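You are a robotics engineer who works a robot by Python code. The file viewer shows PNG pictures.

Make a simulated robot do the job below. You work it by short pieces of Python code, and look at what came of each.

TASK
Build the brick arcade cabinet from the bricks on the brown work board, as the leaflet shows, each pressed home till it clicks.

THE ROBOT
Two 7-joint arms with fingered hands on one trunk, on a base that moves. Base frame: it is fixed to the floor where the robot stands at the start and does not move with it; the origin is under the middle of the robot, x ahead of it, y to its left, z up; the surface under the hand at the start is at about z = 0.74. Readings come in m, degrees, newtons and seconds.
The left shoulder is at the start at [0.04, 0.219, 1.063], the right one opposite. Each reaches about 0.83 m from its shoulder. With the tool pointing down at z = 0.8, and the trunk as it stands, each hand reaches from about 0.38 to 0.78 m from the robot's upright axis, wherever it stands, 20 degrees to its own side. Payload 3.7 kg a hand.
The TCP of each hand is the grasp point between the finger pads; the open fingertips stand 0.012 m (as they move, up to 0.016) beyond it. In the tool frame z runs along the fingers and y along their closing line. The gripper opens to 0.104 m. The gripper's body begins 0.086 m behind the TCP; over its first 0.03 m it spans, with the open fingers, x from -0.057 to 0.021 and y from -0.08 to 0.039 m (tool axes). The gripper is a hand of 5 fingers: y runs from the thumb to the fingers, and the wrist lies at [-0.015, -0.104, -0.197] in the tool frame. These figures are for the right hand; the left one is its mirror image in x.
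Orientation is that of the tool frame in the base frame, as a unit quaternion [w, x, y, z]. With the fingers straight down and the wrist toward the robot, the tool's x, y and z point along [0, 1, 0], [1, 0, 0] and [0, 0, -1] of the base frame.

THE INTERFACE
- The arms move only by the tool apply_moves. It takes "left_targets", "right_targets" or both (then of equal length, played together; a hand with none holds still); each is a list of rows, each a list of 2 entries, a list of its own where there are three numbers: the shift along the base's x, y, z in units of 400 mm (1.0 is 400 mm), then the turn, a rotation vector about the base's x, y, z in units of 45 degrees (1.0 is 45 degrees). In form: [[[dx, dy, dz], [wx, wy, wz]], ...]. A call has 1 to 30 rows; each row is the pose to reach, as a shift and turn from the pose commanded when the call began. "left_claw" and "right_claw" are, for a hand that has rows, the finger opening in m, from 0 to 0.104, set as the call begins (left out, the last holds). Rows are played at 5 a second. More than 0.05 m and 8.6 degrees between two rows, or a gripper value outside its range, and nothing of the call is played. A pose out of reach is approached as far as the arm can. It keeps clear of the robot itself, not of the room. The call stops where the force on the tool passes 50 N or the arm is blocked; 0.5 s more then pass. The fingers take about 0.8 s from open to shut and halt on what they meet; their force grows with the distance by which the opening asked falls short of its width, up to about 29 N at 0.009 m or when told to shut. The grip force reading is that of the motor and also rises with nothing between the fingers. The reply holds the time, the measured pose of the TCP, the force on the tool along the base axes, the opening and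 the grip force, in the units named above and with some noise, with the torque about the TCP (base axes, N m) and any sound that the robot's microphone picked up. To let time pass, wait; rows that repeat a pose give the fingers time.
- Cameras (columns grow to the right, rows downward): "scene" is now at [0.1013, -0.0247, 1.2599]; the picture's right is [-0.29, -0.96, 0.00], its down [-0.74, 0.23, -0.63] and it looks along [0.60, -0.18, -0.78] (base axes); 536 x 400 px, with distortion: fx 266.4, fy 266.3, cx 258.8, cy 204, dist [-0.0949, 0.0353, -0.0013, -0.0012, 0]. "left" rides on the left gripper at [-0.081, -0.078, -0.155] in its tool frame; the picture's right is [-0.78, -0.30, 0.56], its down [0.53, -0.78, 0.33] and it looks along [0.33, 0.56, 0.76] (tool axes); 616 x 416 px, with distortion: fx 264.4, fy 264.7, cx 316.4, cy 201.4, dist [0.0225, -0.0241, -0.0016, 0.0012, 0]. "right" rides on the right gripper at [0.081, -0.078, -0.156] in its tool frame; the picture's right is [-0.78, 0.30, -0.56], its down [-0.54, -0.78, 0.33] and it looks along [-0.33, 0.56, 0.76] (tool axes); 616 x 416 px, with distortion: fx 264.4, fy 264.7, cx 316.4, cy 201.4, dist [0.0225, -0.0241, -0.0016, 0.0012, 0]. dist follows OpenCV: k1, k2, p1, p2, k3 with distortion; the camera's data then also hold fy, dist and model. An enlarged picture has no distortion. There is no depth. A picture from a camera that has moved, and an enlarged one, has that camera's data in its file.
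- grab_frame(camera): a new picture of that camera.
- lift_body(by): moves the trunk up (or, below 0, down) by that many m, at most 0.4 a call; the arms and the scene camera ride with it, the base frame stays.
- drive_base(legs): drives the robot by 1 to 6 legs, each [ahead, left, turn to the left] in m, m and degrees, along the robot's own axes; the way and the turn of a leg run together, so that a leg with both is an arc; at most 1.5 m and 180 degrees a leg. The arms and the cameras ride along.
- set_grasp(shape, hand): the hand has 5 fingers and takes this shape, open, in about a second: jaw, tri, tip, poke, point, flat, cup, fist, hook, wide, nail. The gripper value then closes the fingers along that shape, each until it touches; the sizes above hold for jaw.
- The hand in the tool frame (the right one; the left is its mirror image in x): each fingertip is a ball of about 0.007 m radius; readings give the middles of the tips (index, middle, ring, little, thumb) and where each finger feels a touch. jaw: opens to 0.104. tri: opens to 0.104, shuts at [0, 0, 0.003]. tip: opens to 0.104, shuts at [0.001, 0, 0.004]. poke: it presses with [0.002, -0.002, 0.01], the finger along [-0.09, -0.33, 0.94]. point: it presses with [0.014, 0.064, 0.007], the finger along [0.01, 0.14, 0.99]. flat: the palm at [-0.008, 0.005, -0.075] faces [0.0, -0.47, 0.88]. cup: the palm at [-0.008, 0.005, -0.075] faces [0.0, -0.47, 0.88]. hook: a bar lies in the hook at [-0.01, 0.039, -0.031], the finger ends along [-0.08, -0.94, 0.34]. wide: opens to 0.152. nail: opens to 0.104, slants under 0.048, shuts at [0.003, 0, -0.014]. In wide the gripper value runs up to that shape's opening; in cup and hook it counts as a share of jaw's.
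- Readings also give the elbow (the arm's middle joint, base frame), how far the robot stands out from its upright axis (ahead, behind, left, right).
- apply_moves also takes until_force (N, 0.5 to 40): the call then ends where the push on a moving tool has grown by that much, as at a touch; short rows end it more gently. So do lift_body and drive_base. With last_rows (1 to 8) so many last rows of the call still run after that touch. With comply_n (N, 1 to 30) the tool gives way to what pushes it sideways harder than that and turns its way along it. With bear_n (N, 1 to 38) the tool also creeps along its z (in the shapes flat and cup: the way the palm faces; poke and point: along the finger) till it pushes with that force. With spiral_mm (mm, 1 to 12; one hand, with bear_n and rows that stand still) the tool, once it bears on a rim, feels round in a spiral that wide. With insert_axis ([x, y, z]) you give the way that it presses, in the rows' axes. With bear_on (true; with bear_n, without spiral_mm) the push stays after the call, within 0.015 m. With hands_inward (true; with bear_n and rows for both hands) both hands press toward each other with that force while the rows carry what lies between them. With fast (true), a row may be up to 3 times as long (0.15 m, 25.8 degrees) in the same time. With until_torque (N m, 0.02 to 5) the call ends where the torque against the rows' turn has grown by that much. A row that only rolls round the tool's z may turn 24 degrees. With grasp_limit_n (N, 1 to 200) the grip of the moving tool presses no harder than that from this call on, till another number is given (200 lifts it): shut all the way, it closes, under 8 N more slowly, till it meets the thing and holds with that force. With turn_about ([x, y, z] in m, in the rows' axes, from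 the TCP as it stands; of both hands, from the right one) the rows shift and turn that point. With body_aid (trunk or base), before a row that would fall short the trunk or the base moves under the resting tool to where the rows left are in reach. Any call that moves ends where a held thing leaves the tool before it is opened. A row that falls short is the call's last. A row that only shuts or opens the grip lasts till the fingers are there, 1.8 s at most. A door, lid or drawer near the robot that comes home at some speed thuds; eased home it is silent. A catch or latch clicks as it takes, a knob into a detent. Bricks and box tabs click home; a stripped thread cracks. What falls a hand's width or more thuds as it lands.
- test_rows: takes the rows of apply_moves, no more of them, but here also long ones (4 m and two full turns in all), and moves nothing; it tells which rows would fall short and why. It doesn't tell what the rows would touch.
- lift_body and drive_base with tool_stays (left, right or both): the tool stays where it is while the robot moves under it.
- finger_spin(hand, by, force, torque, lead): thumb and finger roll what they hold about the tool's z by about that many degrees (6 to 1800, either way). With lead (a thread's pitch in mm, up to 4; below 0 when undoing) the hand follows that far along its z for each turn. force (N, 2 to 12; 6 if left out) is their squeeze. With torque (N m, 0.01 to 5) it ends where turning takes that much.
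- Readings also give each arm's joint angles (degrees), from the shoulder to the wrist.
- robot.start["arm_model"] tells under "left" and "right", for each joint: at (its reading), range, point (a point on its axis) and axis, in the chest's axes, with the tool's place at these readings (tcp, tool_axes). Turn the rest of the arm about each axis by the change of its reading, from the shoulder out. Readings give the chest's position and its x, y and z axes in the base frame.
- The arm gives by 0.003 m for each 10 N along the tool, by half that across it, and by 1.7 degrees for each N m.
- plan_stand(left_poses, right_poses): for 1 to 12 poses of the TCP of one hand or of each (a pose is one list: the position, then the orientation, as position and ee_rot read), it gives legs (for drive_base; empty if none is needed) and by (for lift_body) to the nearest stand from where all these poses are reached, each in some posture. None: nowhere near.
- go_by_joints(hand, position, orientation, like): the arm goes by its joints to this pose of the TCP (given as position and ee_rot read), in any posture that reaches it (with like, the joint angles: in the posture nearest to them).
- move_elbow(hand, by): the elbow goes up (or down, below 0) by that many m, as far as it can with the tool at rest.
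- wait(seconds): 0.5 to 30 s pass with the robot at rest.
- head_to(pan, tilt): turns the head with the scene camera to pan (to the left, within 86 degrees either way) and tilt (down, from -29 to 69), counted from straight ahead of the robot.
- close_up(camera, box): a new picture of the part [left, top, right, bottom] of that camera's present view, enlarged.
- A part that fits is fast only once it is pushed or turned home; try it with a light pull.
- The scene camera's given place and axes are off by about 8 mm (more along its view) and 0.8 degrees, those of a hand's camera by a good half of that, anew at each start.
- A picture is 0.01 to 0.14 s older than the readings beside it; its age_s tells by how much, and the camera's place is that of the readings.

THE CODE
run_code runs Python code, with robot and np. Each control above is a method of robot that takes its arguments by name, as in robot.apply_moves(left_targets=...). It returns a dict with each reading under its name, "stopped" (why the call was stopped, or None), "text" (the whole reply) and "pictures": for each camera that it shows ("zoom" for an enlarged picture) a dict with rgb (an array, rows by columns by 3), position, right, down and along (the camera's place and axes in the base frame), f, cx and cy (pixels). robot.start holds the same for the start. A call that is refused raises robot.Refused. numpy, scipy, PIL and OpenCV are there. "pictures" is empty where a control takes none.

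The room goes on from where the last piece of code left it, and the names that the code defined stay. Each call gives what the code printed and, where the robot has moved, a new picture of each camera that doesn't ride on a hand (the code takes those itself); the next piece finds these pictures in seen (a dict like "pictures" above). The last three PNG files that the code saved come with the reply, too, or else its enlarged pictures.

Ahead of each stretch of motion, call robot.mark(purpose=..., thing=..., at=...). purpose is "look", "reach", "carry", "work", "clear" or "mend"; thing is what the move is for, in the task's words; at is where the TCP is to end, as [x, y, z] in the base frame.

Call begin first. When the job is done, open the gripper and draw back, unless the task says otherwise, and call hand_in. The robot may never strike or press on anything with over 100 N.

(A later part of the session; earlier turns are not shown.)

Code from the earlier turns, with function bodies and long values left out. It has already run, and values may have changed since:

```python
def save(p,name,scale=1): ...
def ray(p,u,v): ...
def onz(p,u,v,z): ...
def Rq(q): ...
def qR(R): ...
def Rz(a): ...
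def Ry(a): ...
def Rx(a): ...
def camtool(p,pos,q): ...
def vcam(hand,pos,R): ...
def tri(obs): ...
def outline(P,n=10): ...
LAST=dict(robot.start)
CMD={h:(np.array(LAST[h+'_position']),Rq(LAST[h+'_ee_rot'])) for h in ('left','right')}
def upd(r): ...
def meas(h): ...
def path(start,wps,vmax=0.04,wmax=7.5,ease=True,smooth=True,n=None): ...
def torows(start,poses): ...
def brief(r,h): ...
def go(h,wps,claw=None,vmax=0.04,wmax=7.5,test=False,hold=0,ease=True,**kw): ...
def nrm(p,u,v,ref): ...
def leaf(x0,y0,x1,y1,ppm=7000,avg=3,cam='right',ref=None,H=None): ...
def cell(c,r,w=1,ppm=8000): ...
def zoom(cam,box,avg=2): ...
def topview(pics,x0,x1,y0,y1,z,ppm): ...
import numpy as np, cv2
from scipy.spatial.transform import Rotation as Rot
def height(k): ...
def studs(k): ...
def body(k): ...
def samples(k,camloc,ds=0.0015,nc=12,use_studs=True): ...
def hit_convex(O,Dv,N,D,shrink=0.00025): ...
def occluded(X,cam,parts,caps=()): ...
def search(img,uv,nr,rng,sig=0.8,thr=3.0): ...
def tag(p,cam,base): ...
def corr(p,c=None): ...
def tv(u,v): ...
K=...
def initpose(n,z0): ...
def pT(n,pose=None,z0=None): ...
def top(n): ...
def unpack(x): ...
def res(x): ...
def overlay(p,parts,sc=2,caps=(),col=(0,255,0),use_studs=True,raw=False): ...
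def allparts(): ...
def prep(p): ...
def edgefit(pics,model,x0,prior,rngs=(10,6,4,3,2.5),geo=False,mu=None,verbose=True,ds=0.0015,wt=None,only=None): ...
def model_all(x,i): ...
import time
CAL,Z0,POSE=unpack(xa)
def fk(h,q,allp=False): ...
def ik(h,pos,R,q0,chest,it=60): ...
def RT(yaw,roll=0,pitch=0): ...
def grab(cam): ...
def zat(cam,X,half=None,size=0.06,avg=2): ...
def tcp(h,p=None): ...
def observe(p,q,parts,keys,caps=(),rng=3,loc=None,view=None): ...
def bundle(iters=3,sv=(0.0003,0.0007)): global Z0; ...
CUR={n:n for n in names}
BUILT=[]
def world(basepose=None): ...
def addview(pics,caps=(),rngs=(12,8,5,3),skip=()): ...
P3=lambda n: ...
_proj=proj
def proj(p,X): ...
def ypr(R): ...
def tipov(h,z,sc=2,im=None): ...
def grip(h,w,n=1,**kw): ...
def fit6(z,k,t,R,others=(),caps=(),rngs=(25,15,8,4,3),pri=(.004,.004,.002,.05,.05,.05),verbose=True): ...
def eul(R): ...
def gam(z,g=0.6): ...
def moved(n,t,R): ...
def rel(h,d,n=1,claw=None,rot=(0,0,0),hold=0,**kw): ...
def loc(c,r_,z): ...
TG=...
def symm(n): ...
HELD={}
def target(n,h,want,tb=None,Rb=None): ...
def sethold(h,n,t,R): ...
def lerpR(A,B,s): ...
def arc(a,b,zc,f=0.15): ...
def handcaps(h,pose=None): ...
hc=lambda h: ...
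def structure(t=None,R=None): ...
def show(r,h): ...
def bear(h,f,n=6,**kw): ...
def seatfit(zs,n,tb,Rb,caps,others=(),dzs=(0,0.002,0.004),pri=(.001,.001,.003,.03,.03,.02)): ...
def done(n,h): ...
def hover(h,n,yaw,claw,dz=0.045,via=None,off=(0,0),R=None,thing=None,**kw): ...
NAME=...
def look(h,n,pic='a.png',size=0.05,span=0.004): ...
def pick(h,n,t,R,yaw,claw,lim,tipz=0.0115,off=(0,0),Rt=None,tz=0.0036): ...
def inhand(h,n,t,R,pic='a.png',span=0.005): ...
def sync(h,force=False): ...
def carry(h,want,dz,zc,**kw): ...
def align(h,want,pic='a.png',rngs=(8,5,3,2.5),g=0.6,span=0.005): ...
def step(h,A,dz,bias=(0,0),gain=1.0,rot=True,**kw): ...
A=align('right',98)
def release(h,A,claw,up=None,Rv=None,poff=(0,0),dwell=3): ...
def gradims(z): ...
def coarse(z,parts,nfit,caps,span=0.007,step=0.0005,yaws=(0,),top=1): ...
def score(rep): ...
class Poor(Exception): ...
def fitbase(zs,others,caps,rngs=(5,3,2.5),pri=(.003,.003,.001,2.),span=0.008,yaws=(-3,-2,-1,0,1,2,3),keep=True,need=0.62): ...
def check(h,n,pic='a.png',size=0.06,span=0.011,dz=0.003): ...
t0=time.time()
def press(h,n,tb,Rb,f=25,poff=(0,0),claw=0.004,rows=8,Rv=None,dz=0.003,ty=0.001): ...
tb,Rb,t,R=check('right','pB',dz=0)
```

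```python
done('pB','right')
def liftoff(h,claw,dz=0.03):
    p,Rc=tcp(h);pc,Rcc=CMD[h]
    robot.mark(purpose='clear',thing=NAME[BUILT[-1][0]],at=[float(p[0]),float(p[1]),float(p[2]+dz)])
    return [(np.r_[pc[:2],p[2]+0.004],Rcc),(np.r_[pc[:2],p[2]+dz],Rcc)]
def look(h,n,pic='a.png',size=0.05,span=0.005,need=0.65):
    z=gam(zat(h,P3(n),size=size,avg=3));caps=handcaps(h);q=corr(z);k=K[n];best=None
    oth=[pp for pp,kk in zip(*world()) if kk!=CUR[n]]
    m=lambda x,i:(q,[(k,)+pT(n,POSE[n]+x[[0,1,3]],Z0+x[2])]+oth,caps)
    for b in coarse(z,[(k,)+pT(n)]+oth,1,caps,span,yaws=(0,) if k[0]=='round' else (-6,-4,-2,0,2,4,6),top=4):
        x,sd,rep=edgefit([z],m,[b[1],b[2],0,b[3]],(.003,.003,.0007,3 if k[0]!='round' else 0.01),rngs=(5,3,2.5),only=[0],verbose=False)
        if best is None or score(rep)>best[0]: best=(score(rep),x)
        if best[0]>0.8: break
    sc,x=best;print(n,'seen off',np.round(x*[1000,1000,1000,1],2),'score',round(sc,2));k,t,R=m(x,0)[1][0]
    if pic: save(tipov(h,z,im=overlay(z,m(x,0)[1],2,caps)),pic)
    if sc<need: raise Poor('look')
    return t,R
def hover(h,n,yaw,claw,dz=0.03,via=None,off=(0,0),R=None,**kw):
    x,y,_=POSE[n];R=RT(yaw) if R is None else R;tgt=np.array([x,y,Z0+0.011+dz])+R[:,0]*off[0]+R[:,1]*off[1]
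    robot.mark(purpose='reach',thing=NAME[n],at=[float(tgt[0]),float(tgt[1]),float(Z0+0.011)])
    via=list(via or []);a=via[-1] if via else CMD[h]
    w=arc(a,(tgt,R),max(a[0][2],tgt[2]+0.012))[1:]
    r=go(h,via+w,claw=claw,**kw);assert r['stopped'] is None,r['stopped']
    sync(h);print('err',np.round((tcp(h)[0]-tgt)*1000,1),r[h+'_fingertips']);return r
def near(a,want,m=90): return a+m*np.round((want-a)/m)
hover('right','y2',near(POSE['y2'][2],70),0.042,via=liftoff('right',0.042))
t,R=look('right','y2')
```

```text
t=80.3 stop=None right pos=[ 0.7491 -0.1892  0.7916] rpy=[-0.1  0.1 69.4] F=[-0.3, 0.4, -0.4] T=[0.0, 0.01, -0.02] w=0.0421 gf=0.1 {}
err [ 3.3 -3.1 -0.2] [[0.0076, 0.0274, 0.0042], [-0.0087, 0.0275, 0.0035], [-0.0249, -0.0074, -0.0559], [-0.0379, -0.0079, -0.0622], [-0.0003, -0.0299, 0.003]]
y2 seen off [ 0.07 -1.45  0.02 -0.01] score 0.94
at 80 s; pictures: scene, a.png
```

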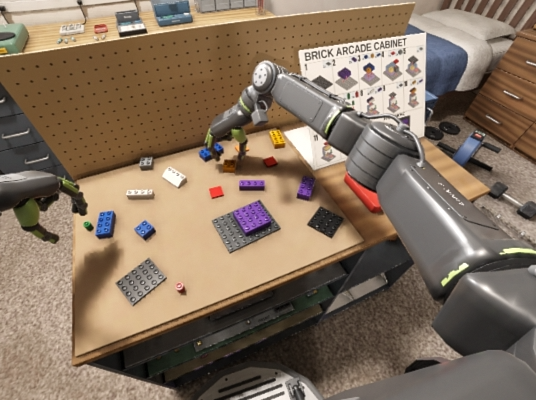

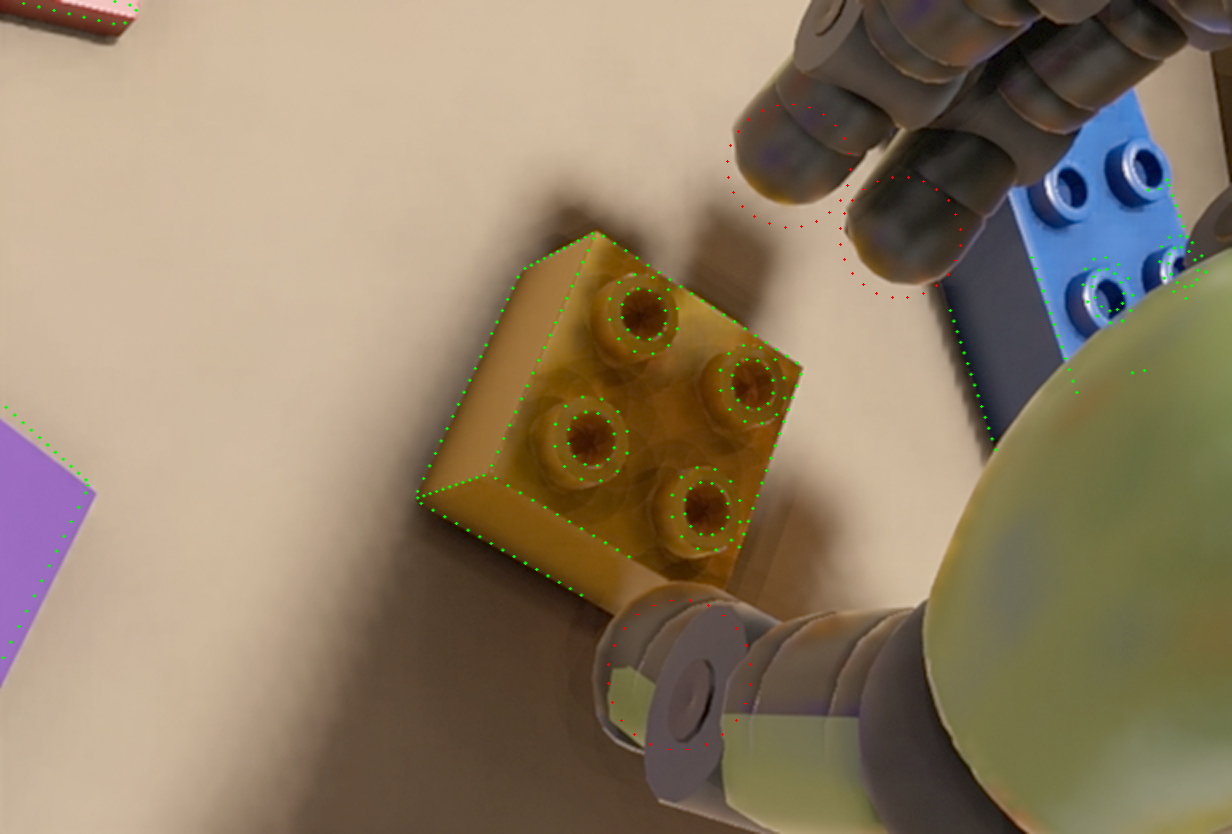

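```python
def inhand(h,n,t,R,pic='a.png',span=0.006,yaws=(-6,-3,0,3,6),need=0.6,dzs=(0,)):
    k=K[n];z=gam(zat(h,t+[0,0,0.008],size=0.05,avg=2));caps=handcaps(h);best=None;q=corr(z)
    for dz in dzs:
      for b in coarse(z,[(k,t+[0,0,dz],R)],1,caps,span,yaws=(0,) if k[0]=='round' else yaws,top=3):
        t0=t+[b[1],b[2],dz];R0_=Rz(b[3])@R;c=t0+R0_@np.array([0,0,height(k)*0.7])
        def pose(x):
            dR=Rot.from_rotvec(x[3:]).as_matrix();return c+x[:3]+dR@(t0-c),dR@R0_
        x,sd,rep=edgefit([z],lambda x,i:(q,[(k,)+pose(x)],caps),np.zeros(6),(.003,.003,.002,.06,.06,.05 if k[0]!='round' else 1e-4),rngs=(8,5,3,2.5),verbose=False)
        if best is None or score(rep)>best[0]: best=(score(rep),)+pose(x)
        if best[0]>0.8: break
      if best[0]>0.8: break
    sc,t,R=best;print('score',round(sc,2))
    if pic: save(tipov(h,z,im=overlay(z,[(k,t,R)],2,caps)),pic)
    if sc<need: raise Poor('inhand')
    sethold(h,n,t,R);return t,R
def descend(h,t,Rt,tipz=0.008,off=(0,0),tz=0.0036,claw=None,gain=0.85):
    tgt=np.array([t[0],t[1],t[2]+tipz])-Rt[:,2]*tz+Rt[:,0]*off[0]+Rt[:,1]*off[1];p,Rm=tcp(h);pc,Rc=CMD[h]
    d=tgt-p;d[:2]*=gain
    r=go(h,[(pc+[d[0],d[1],d[2]*0.3],Rt),(pc+d,Rt)],vmax=0.013,claw=claw);assert r['stopped'] is None
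    sync(h);print('err',np.round((tcp(h)[0]-tgt)*1000,1));CMD[h]=(0.5*(tgt+tcp(h)[0]),Rt);return r
def squeeze(h,lim,n=7,claw=0.0,tries=2):
    r=grip(h,claw,n=n,grasp_limit_n=lim);show(r,h)
    for i in range(tries):
        if r[h+'_gripper_force']>0.4*lim: break
        r=upd(robot.wait(seconds=0.5));brief(r,h);show(r,h)
    return r
def lift(h,n,t,R,dz=0.022,**kw):
    sync(h);p0,R0_=tcp(h);F=np.array(LAST[h+'_fingertips']);mid=(F[0][1]+F[4][1])/2
    ti=R0_.T@(t-p0);ti[1]=mid;Ri=R0_.T@R
    robot.mark(purpose='carry',thing=NAME[n],at=[float(a) for a in (pT('base')[0]+pT('base')[1]@TG[n][0]+[0,0,0.012])])
    pc,Rc=CMD[h];r=go(h,[(pc+[0,0,dz],Rc)],vmax=0.006,ease=False);show(r,h)
    sync(h,r['stopped'] is not None);p,Rm=tcp(h);F=np.array(LAST[h+'_fingertips']);ti[1]=(F[0][1]+F[4][1])/2
    return inhand(h,n,p+Rm@ti,Rm@Ri,dzs=(0,0.003,-0.003),**kw)
descend('right',t,RT(near(eul(R)[2],70)))
r=squeeze('right',10)
t,R=lift('right','y2',t,R)
```

```text
t=81.4 stop=None right pos=[ 0.7447 -0.1873  0.7614] rpy=[-0.2  0.2 69.4] F=[1.1, -0.8, 0.3] T=[0.01, 0.01, -0.01] w=0.0421 gf=0.1 {}
err [-2.6  0.6 -1.8]
t=83.7 stop=None right pos=[ 0.7456 -0.1875  0.7621] rpy=[-0.1  0.1 69.4] F=[0.3, -0.3, 1.4] T=[0.01, 0.0, 0.02] w=0.0163 gf=9.8 {'right_touch': [[0.0086, 0.0142, 0.004], [-0.0093, 0.0151, 0.005], None, None, [0.0003, -0.0176, 0.0039]]}
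['right_mean force: [0.23, 0.2, 2.01]', 'right_fingertips: [[0.0102, 0.0151, 0.0037], [-0.0088, 0.0169, 0.004], [-0.0254, -0.0068, -0.0639], [-0.0373, -0.006, -0.0695], [-0.0007, -0.0187, 0.0028]]', 'right_touch: [[0.0086, 0.0142, 0.004], [-0.0093, 0.0151, 0.005], -, -, [0.0003, -0.0176, 0.0039]]']
t=85.0 stop=None right pos=[ 0.7443 -0.1866  0.785 ] rpy=[-0.2  0.2 69.4] F=[0.4, 0.5, -0.6] T=[0.04, -0.01, -0.01] w=0.0163 gf=10.1 {'right_touch': [[0.0091, 0.0148, 0.0043], [-0.0088, 0.0149, 0.0048], None, None, [-0.0007, -0.0165, 0.0035]]}
['right_fingertips: [[0.0102, 0.0151, 0.0037], [-0.0088, 0.0169, 0.004], [-0.0253, -0.004, -0.0664], [-0.0366, -0.0053, -0.0689], [-0.0007, -0.0187, 0.0028]]', 'right_touch: [[0.0091, 0.0148, 0.0043], [-0.0088, 0.0149, 0.0048], -, -, [-0.0007, -0.0165, 0.0035]]']
score 0.82
in hand y2 [-0.5 -2.6 11.9] [  -1.15   -1.01 -175.98]
at 85 s; pictures: scene, a.png
```

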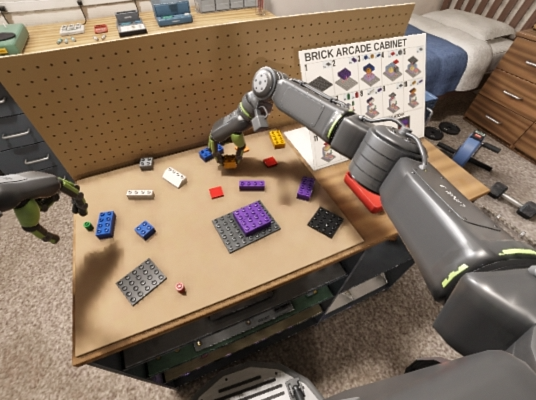

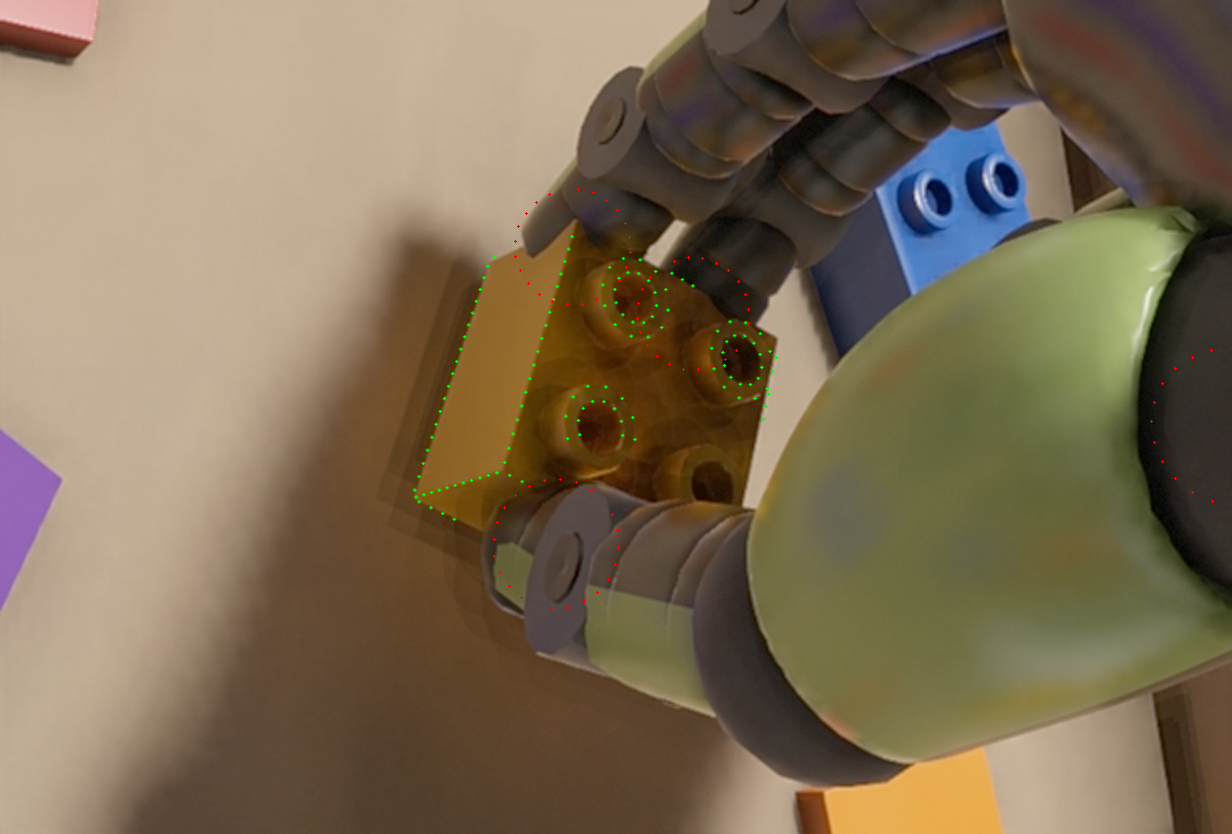

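```python
carry('right',98,0.012,0.825)
A=align('right',98)
```

```text
t=87.2 stop=None right pos=[ 0.5662 -0.1772  0.8018] rpy=[-1.2 -1.1 94.5] F=[-0.2, 0.1, -0.2] T=[0.0, 0.0, 0.0] w=0.0163 gf=10.3 {'right_touch': [[0.0088, 0.0138, 0.0044], [-0.0086, 0.0147, 0.0038], None, None, [-0.0005, -0.0169, 0.0043]]}
err [0.6 0.3 1.2] [[0.0102, 0.0151, 0.0037], [-0.0088, 0.0169, 0.004]] [-0.0007, -0.0187, 0.0028]
fit: [(0, 124, 0.33, 0.93)]
in hand y2 [-1.1 -2.5 12.6] [  -1.27   -1.37 -175.65]
base offset [0.99 3.87 0.78 3.63] score 0.86
base now [  0.5515  -0.1802 -77.83  ]
part off seat (plate axes, mm) [ 4.35 -0.49 11.76] turn [-0.38 -0.13 -3.23] sd [0.5  0.64 0.98] [1.08 0.7  0.64]
at 87 s; pictures: scene, a.png
```

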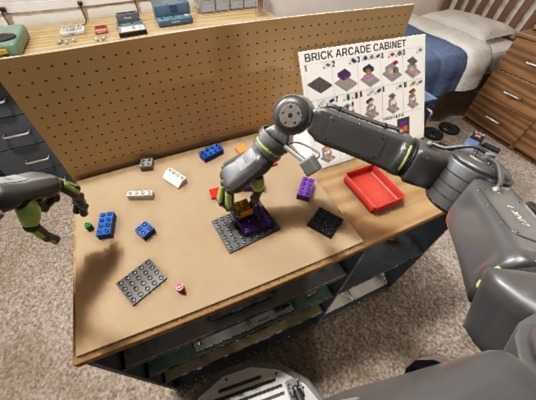

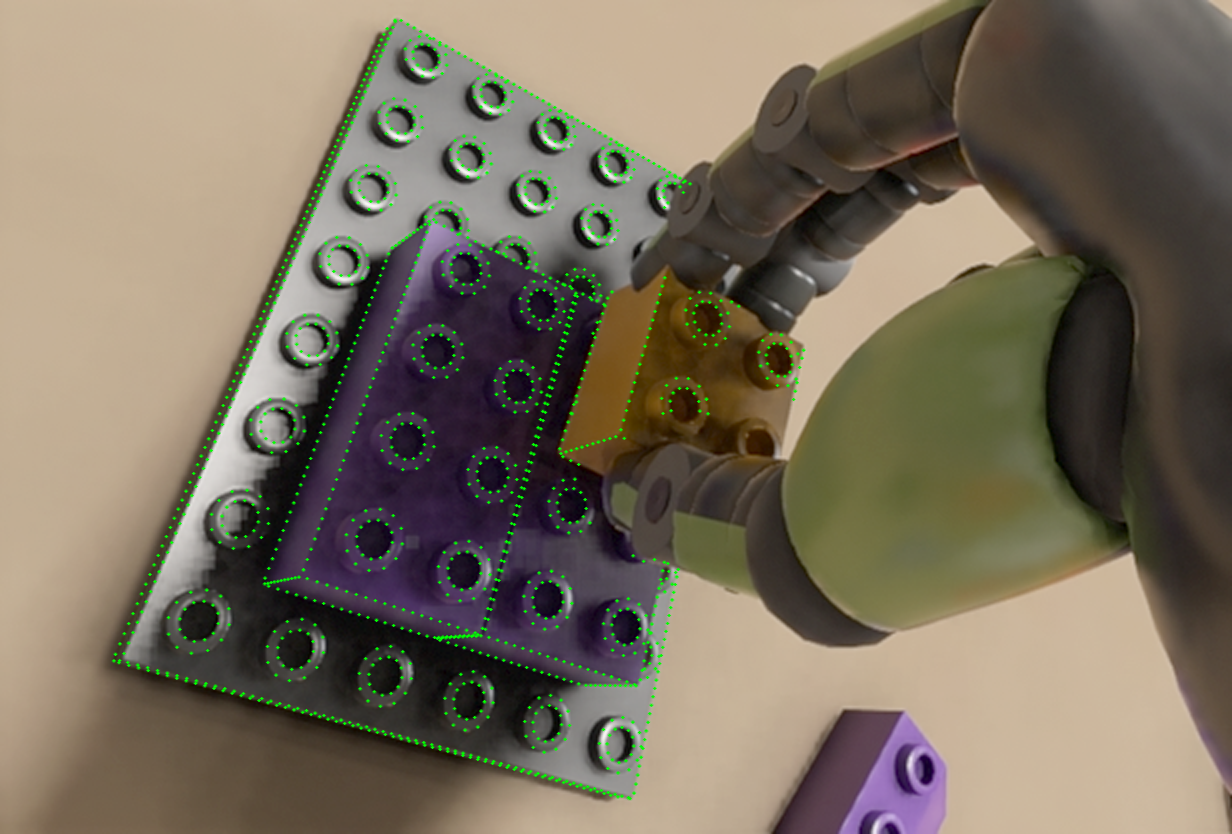

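```python
def seat(h,want,A,bias=(0,0),f=4,tol=0.0022):
    n=HELD[h][0]
    r=step(h,A,0.0065,bias=bias,gain=0.9,vmax=0.006);assert r['stopped'] is None
    A=align(h,want,span=0.004)
    e=A['Rb'].T@(A['t']-A['tp'])
    if np.hypot(*(e[:2]-bias))>tol: print('still off; not lowered');return A,False
    robot.mark(purpose='work',thing=NAME[n],at=[float(a) for a in A['pt']])
    r=step(h,A,-0.0005,bias=np.array(bias)*0.25,gain=0.9,vmax=0.0015,ease=False,until_force=f)
    if r['stopped']: sync(h,True);CMD[h]=(CMD[h][0]-[0,0,0.0005*max(0,r[h+'_force'][2])],CMD[h][1])
    return align(h,want),True
A,ok=seat('right',100,A)
```

```text
t=87.9 stop=None right pos=[ 0.5637 -0.1743  0.7981] rpy=[-0.8 -1.8 97.7] F=[0.2, 0.6, -0.1] T=[0.02, -0.01, -0.02] w=0.0163 gf=9.5 {'right_touch': [[0.0085, 0.0142, 0.004], [-0.0096, 0.0154, 0.0044], None, None, [-0.0001, -0.0165, 0.0034]]}
fit: [(0, 123, 0.28, 0.93)]
in hand y2 [-1.3 -2.3 12.9] [  -1.26   -1.38 -175.58]
base offset [0.76 0.29 0.86 0.09] score 0.85
base now [  0.5523  -0.1799 -77.74  ]
part off seat (plate axes, mm) [ 0.15 -1.89  6.21] turn [0.03 0.26 0.02] sd [0.44 0.66 0.96] [1.03 0.68 0.61]
t=89.3 stop=stopped in row 5 (right hand): the force on the tool changed by as much as was asked; the commanded pose now lies on the row's line, as far along as the tool got right pos=[ 0.5669 -0.174   0.7948] rpy=[-1.4 -1.4 97.8] F=[0.0, -0.1, 0.5] T=[-0.01, -0.03, -0.01] w=0.0163 gf=10.2 {'right_touch': [[0.009, 0.0146, 0.0041], [-0.0091, 0.0152, 0.0052], None, None, [0.0004, -0.0174, 0.0031]]}
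fit: [(0, 121, 0.3, 0.89)]
in hand y2 [-1.4 -2.2 13. ] [  -1.41   -1.43 -175.55]
base offset [-1.03  0.5   0.76 -0.48] score 0.86
base now [  0.5513  -0.1794 -78.22  ]
part off seat (plate axes, mm) [ 0.27 -0.24  3.67] turn [-0.06 -0.03  0.36] sd [0.46 0.66 0.96] [1.1  0.74 0.65]
at 89 s; pictures: scene, a.png
```

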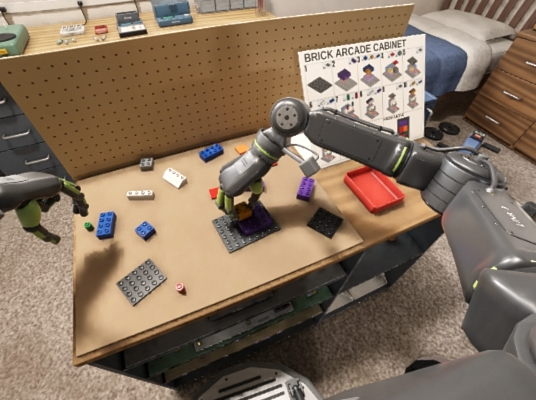

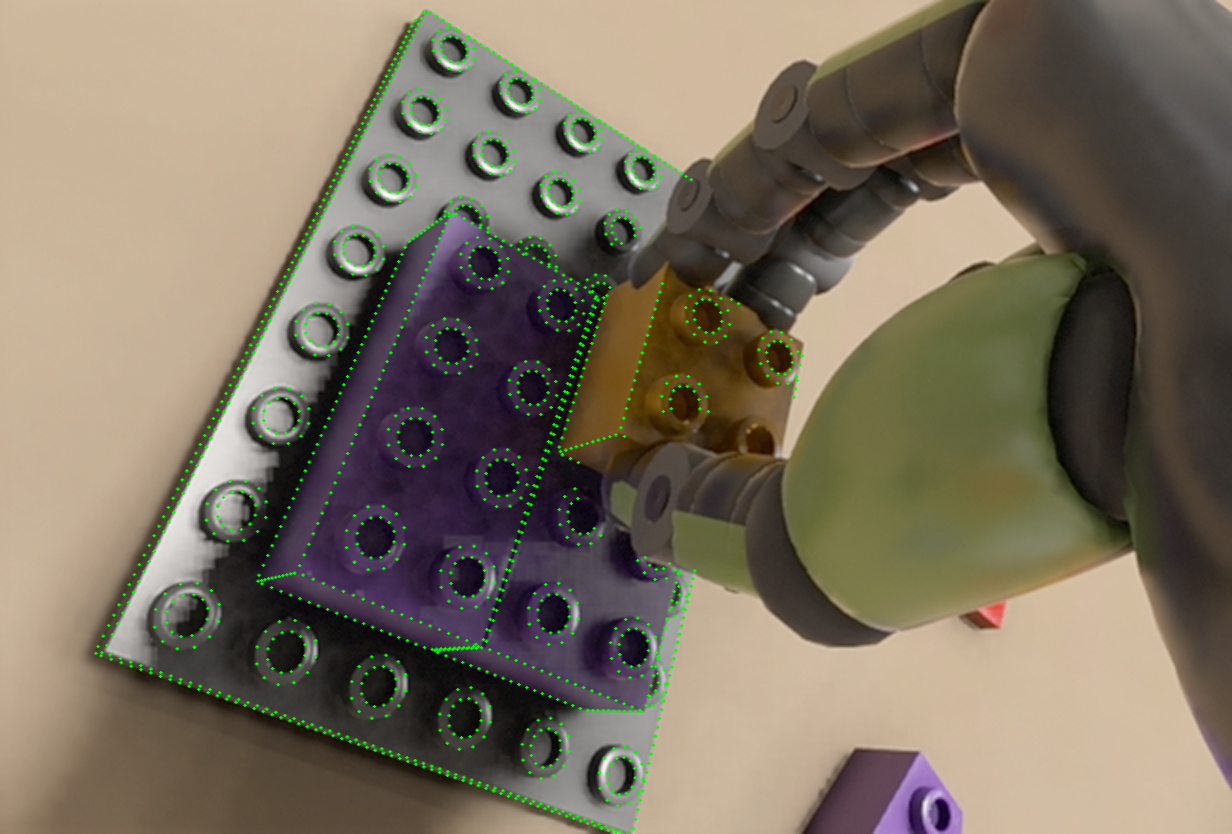

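```python
r=bear('right',16,5);sync('right');CMD['right']=(tcp('right')[0]-[0,0,0.0005*r['right_force'][2]],CMD['right'][1])
tb,Rb,t,R=check('right','y2',dz=0.001);sethold('right','y2',t,R)
```

```text
t=90.5 stop=None right pos=[ 0.5661 -0.1741  0.7918] rpy=[-1.8 -1.4 97.7] F=[-1.3, -1.6, 16.5] T=[-0.17, -0.05, 0.02] w=0.0171 gf=9.9 {'right_touch': [[0.0094, 0.013, 0.0034], [-0.0087, 0.0144, 0.0067], None, None, [-0.0002, -0.0193, 0.0062]]}
['right_mean force: [-0.69, -1.49, 11.27]', 'right_fingertips: [[0.0087, 0.0152, 0.004], [-0.0091, 0.0153, 0.0038], [-0.0253, -0.004, -0.0664], [-0.0366, -0.0053, -0.0689], [-0.0008, -0.0202, 0.003]]', 'right_touch: [[0.0094, 0.013, 0.0034], [-0.0087, 0.0144, 0.0067], -, -, [-0.0002, -0.0193, 0.0062]]']
base offset [ 2.14  0.09 -0.5   0.04] score 0.88
base now [  0.5534  -0.1793 -78.18  ]
base offset [ 0.01  0.01 -0.56 -0.  ] score 0.9
base now [  0.5534  -0.1793 -78.18  ]
y2 off seat mm [-0.16  0.01  1.57] turn [ 0.37 -0.47  0.25] score 0.92 sd z 0.92
in hand y2 [-1.6 -2.3 12.8] [  -1.49   -1.71 -175.6 ]
at 91 s; pictures: scene, a.png
```

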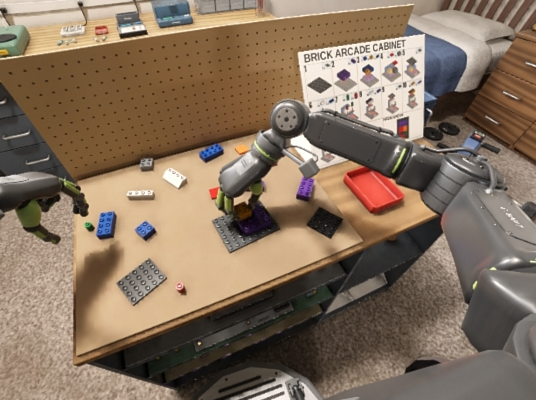

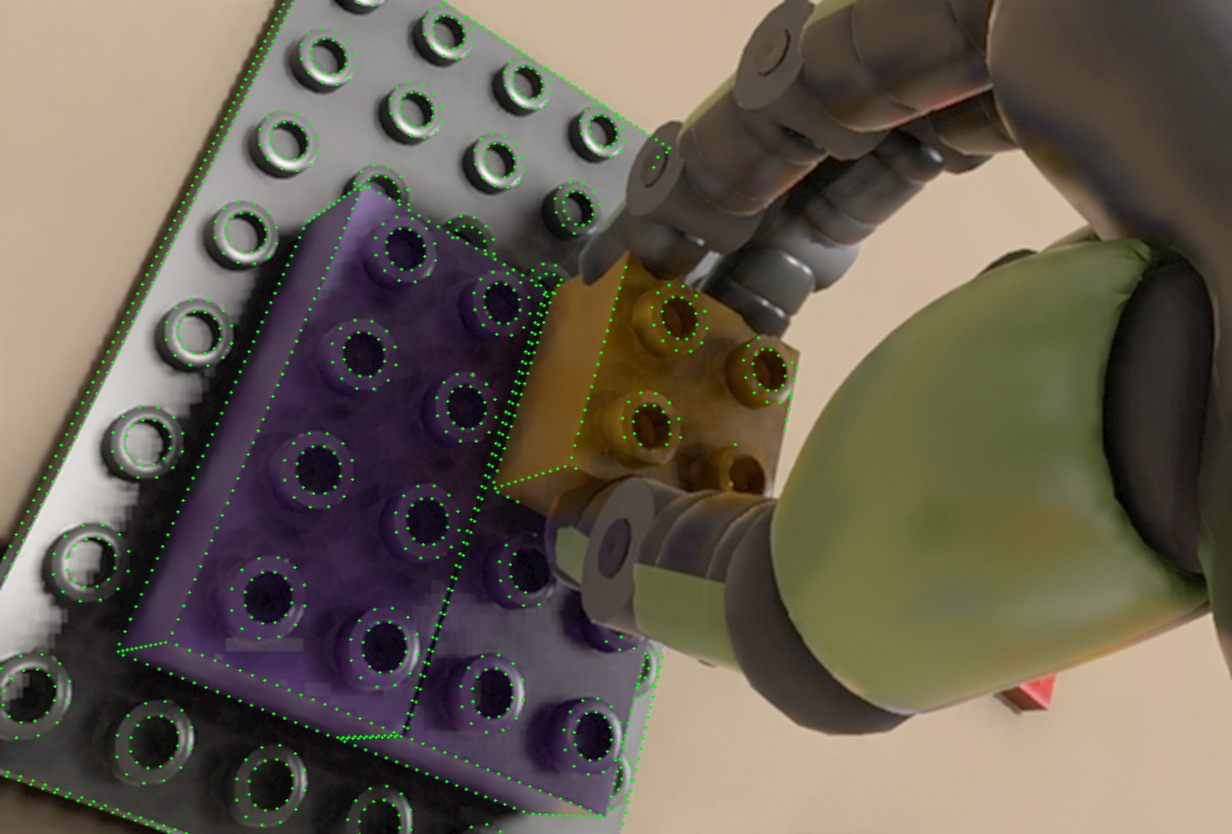

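```python
r=bear('right',27,5);sync('right');CMD['right']=(tcp('right')[0]-[0,0,0.0004*r['right_force'][2]],CMD['right'][1])
tb,Rb,t,R=check('right','y2',dz=0.001);sethold('right','y2',t,R)
```

```text
t=91.7 stop=None right pos=[ 0.5661 -0.1739  0.7915] rpy=[-1.9 -1.1 97.7] F=[-1.6, -3.7, 26.6] T=[-0.43, -0.01, -0.02] w=0.0175 gf=9.9 {'right_touch': [[0.0095, 0.0127, 0.0042], [-0.009, 0.0144, 0.0065], None, None, [0.0012, -0.021, 0.0079]]}
['right_mean force: [-1.38, -3.33, 24.13]', 'right_fingertips: [[0.0087, 0.0152, 0.004], [-0.0092, 0.0156, 0.0042], [-0.0253, -0.004, -0.0664], [-0.0366, -0.0053, -0.0689], [-0.0008, -0.0202, 0.003]]', 'right_touch: [[0.0095, 0.0127, 0.0042], [-0.009, 0.0144, 0.0065], -, -, [0.0012, -0.021, 0.0079]]']
base offset [-1.79 -0.76 -0.37  0.03] score 0.87
base now [  0.5516  -0.18   -78.15  ]
base offset [ 0.01  0.01 -0.42 -0.  ] score 0.9
base now [  0.5516  -0.18   -78.15  ]
y2 off seat mm [-0.22  0.    1.4 ] turn [ 0.36 -0.74  0.24] score 0.92 sd z 0.89
in hand y2 [-1.5 -2.4 12.6] [  -1.71   -1.72 -175.6 ]
at 92 s; pictures: scene, a.png
```

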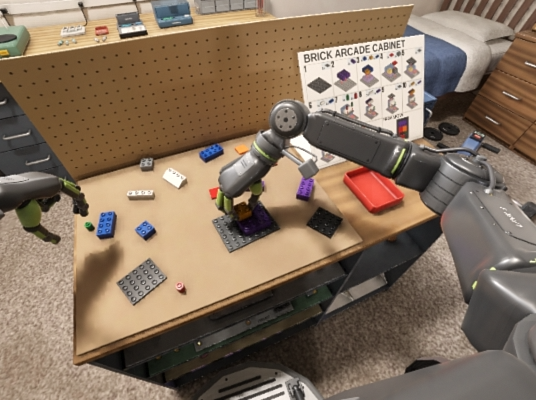

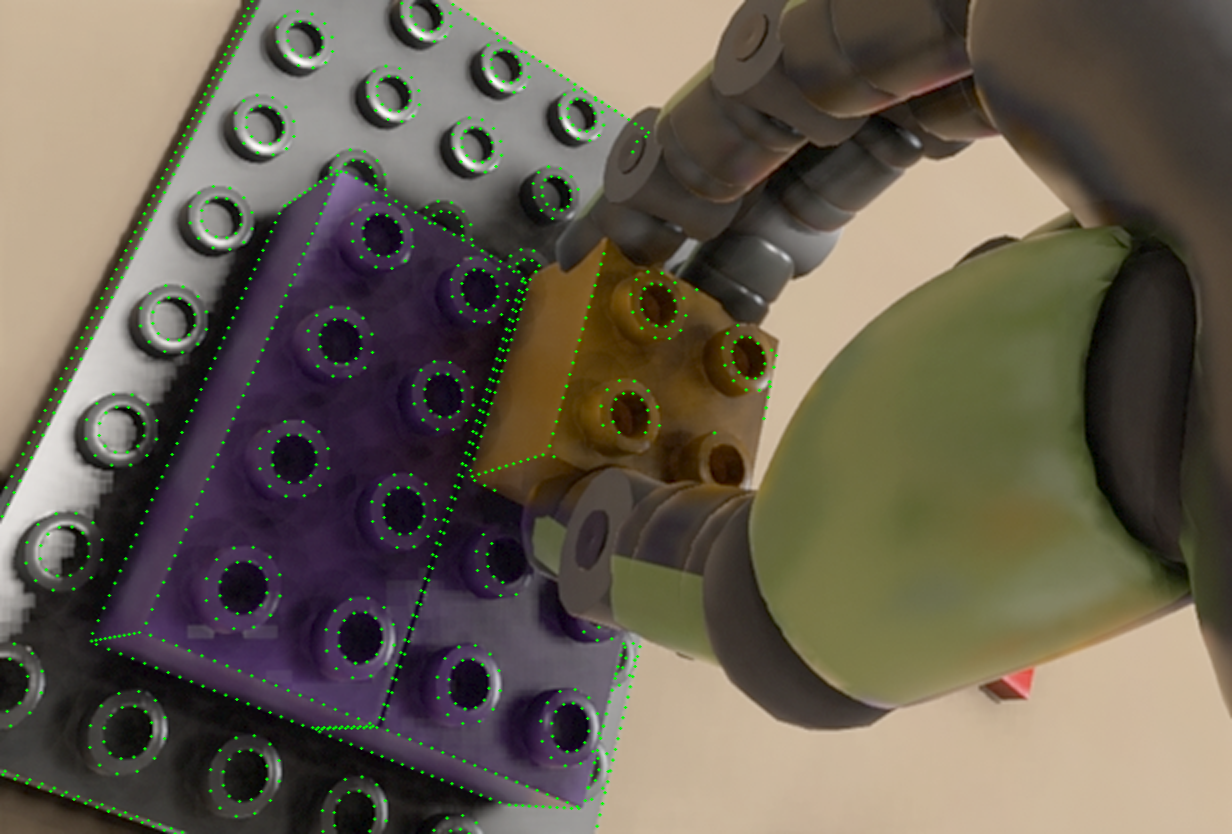

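```python
def unload(h):
    F=LAST[h+'_force'][2];sync(h);p,Rm=tcp(h);pc,Rc=CMD[h];CMD[h]=(np.r_[pc[:2],p[2]-0.0005*F],Rc)
    if F>4:
        r=go(h,[(np.r_[pc[:2],p[2]-0.0005],Rc)],vmax=0.007,ease=False);sync(h,r['stopped'] is not None)
def release(h,tb,Rb,claw,Rv=None,poff=(0,0),dwell=3,dz=0.003,ty=0.001):
    n=HELD[h][0];k=K[n];l,yw=TG[n];pc,Rc=CMD[h];p,Rm=tcp(h)
    Rv=RT(near(eul(Rb)[2],ypr(Rc)[2])) if Rv is None else Rv
    top_=tb+Rb@l+[0,0,height(k)+dz+(0.0044 if k[0]!='tile' else 0)+0.011+0.002]+Rb@np.r_[poff,0]-Rv[:,1]*ty
    top_[:2]+=(pc-p)[:2]*0.5;sag=float(np.clip(p[2]-pc[2],0,0.008))
    poses=[(pc+[0,0,sag*s+0.001*s],Rc) for s in np.linspace(0.4,1,dwell)]
    poses+=path(poses[-1],[(np.r_[pc[:2],pc[2]+(top_[2]-pc[2])*0.75],Rc),(top_,Rv)],vmax=0.012)
    r=upd(robot.apply_moves(**{h+'_targets':torows(CMD[h],poses),h+'_claw':claw},grasp_limit_n=200));brief(r,h)
    if r['stopped']: sync(h,True)
    else: CMD[h]=poses[-1]
    return r
def press(h,n,tb,Rb,f=25,poff=(0,0),claw=0.004,rows=7,Rv=None,dz=0.003,ty=0.001,close=3):
    k=K[n];l,yw=TG[n];tp=tb+Rb@l;p,Rc=tcp(h);pc,Rcc=CMD[h];Rv=Rcc if Rv is None else Rv
    top_=tp+[0,0,height(k)+dz+(0.0044 if k[0]!='tile' else 0)+0.011+0.002]+Rb@np.r_[poff,0]-Rv[:,1]*ty
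    robot.mark(purpose='work',thing=NAME[n],at=[float(a) for a in top_-[0,0,0.008]])
    r=go(h,[(pc+(top_-p),Rv)],claw=claw,vmax=0.006,ease=False,hold=close,grasp_limit_n=200);assert r['stopped'] is None
    r=bear(h,f,rows);sync(h);CMD[h]=(np.r_[CMD[h][0][:2],tcp(h)[0][2]-0.0005*r[h+'_force'][2]],Rv)
    print('HEARD:',r.get('heard'));return r
unload('right')
r=release('right',tb,Rb,0.04)
tb,Rb,t,R=check('right','y2',dz=0.002)
```

```text
t=92.4 stop=None right pos=[ 0.5661 -0.1741  0.7919] rpy=[-1.4 -1.3 97.8] F=[-0.4, -0.9, 1.8] T=[-0.1, -0.01, -0.05] w=0.0173 gf=10.6 {'right_touch': [[0.0084, 0.0133, 0.0039], [-0.0079, 0.0137, 0.0061], None, None, [0.0003, -0.018, 0.0026]]}
t=94.8 stop=None right pos=[ 0.5683 -0.1753  0.816 ] rpy=[ 1.000e-01 -0.000e+00  1.018e+02] F=[-0.9, -0.1, -0.4] T=[0.0, 0.02, 0.01] w=0.0398 gf=0.2 {}
base offset [1.73 0.32 0.67 0.07] score 0.85
base now [  0.5534  -0.1797 -78.08  ]
base offset [ 0.01 -0.02  0.73 -0.02] score 0.9
base now [  0.5534  -0.1797 -78.1   ]
y2 off seat mm [-0.2   0.04  1.24] turn [ 0.43 -1.12  0.01] score 0.93 sd z 0.85
at 95 s; pictures: scene, a.png
```

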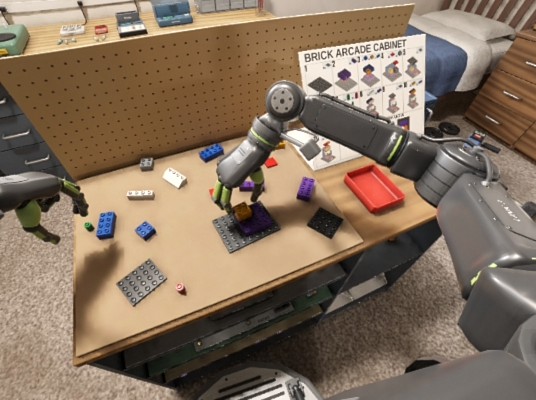

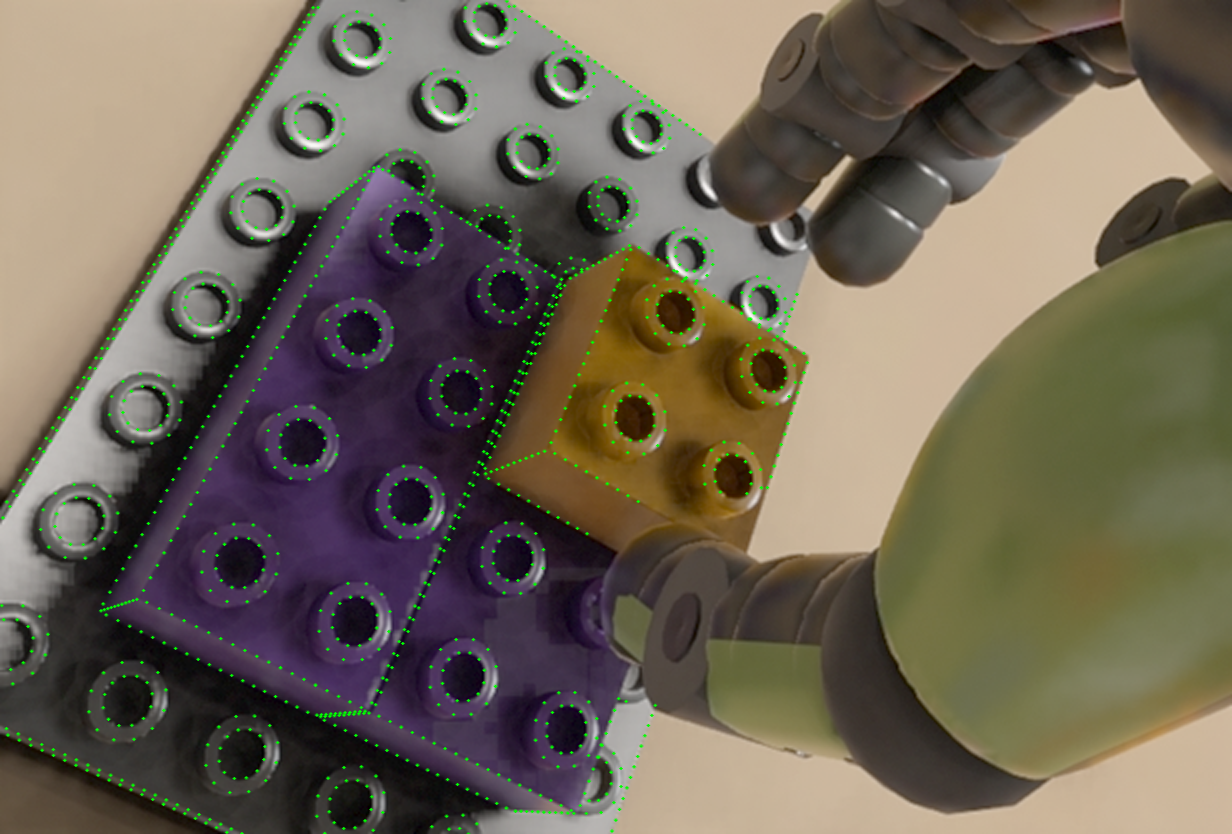

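```python
r=press('right','y2',tb,Rb,f=22,dz=0.0015,close=4,rows=6)
tb,Rb,t,R=check('right','y2',dz=0)
```

```text
t=96.9 stop=None right pos=[ 0.5689 -0.1773  0.8152] rpy=[  0.    0.  101.8] F=[-0.5, 0.3, 0.2] T=[0.0, -0.01, 0.02] w=0.0034 gf=0.1 {}
t=98.6 stop=None right pos=[ 0.5684 -0.1745  0.808 ] rpy=[ -0.4  -0.5 101.8] F=[-2.8, 0.3, 20.9] T=[0.12, 0.07, 0.0] w=0.0035 gf=0.0 {'right_touch': [[0.0066, 0.007, 0.0111], [-0.0126, 0.0056, 0.0109], None, None, [-0.0066, -0.0111, 0.0115]], 'heard': 'click'}
['right_mean force: [-2.16, 0.73, 14.69]', 'right_fingertips: [[0.0078, 0.0057, 0.0032], [-0.008, 0.0082, 0.0034], [-0.0258, -0.0067, -0.0564], [-0.0357, -0.008, -0.0616], [0.0001, -0.0095, 0.0032]]', 'right_touch: [[0.0066, 0.007, 0.0111], [-0.0126, 0.0056, 0.0109], -, -, [-0.0066, -0.0111, 0.0115]]', 'heard: click']
HEARD: click
base offset [-1.05 -0.19  0.31 -0.03] score 0.91
base now [  0.5523  -0.1799 -78.13  ]
base offset [-0.   -0.    0.31 -0.  ] score 0.91
base now [  0.5523  -0.1799 -78.13  ]
y2 off seat mm [-0.12  0.13 -0.33] turn [-0.05 -0.18  0.01] score 0.96 sd z 1.26
at 99 s; pictures: scene, a.png
```

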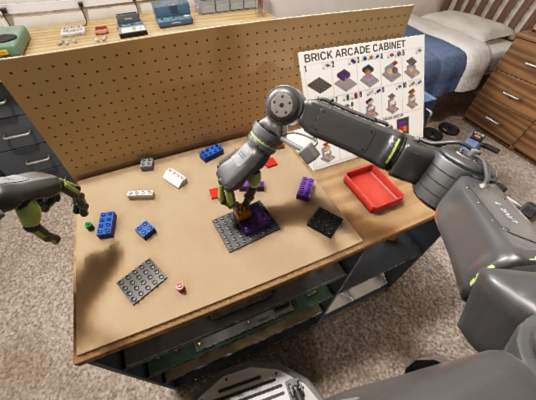

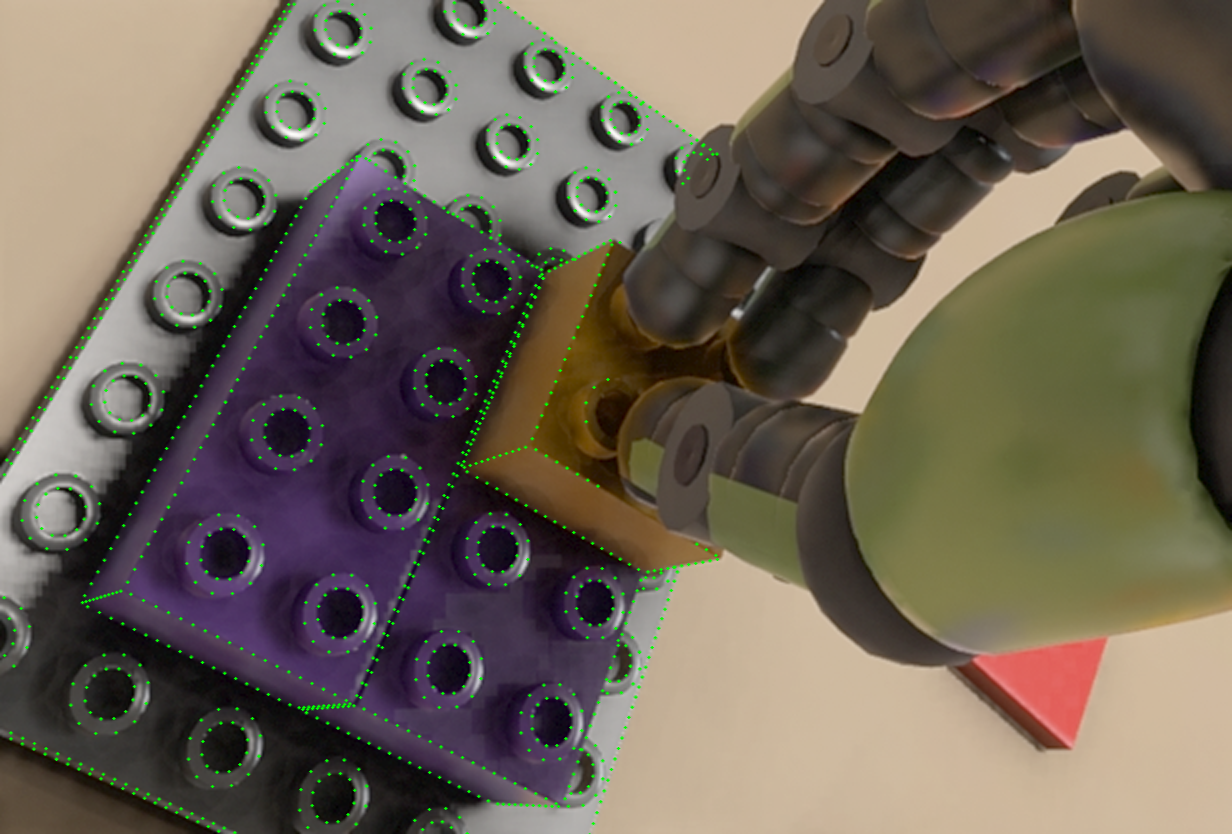

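```python
done('y2','right')
def go2(wl,wr,cl=None,cr=None,vmax=0.04,**kw):
    a=path(CMD['left'],wl,vmax);b=path(CMD['right'],wr,vmax);n=max(len(a),len(b))
    a=path(CMD['left'],wl,vmax,n=n);b=path(CMD['right'],wr,vmax,n=n)
    k={}
    if cl is not None:k['left_claw']=cl
    if cr is not None:k['right_claw']=cr
    r=upd(robot.apply_moves(left_targets=torows(CMD['left'],a),right_targets=torows(CMD['right'],b),**k,**kw))
    brief(r,'left');brief(r,'right')
    if r['stopped'] is None: CMD['left']=a[-1];CMD['right']=b[-1]
    else: sync('left',True);sync('right',True)
    return r
def hoverpose(n,yaw,dz=0.03,off=(0,0)):
    x,y,_=POSE[n];R=RT(yaw);return np.array([x,y,Z0+0.011+dz])+R[:,0]*off[0]+R[:,1]*off[1],R
def scenebase(others=()):
    grab('scene');zs=gam(zat('scene',P3('base')+[0,0,0.01*len(BUILT)/4],size=0.075,avg=2))
    st=fitbase([zs],list(others),[],pri=(.003,.003,.0002,2),span=0.01,yaws=(-4,-3,-2,-1,0,1,2,3,4),need=0.55);return zs,st
sync('left',True)
WR=(np.array([0.60,-0.44,0.88]),RT(60))
hp=hoverpose('b2',near(POSE['b2'][2],-60),off=(-0.002,0))
wr=liftoff('right',None,0.035);wr+=[(np.array([0.58,-0.3,0.875]),RT(85)),WR]
robot.mark(purpose='reach',thing=NAME['b2'],at=[float(a) for a in hp[0]-[0,0,0.03]])
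r=go2([(hp[0]+[0,0.01,0.03],hp[1]),hp],wr,cl=0.042,cr=0.008);assert r['stopped'] is None
sync('left');t,R=look('left','b2');zs,st=scenebase()
```

```text
t=101.7 stop=None left pos=[0.599  0.04   0.7921] rpy=[ -0.3   0.1 -54.8] F=[-0.3, 0.3, 0.8] T=[-0.01, 0.01, 0.0] w=0.0428 gf=0.0 {}
t=101.7 stop=None right pos=[ 0.6034 -0.4403  0.8794] rpy=[ 0.2  0.1 60.1] F=[0.7, -0.6, -0.7] T=[-0.03, -0.01, 0.0] w=0.0078 gf=0.1 {}
b2 seen off [-0.94  0.96 -0.19 -0.07] score 0.95
base offset [ 0.88  1.14  0.07 -0.06] score 0.94
base now [  0.5532  -0.1788 -78.19  ]
at 102 s; pictures: scene, a.png
```

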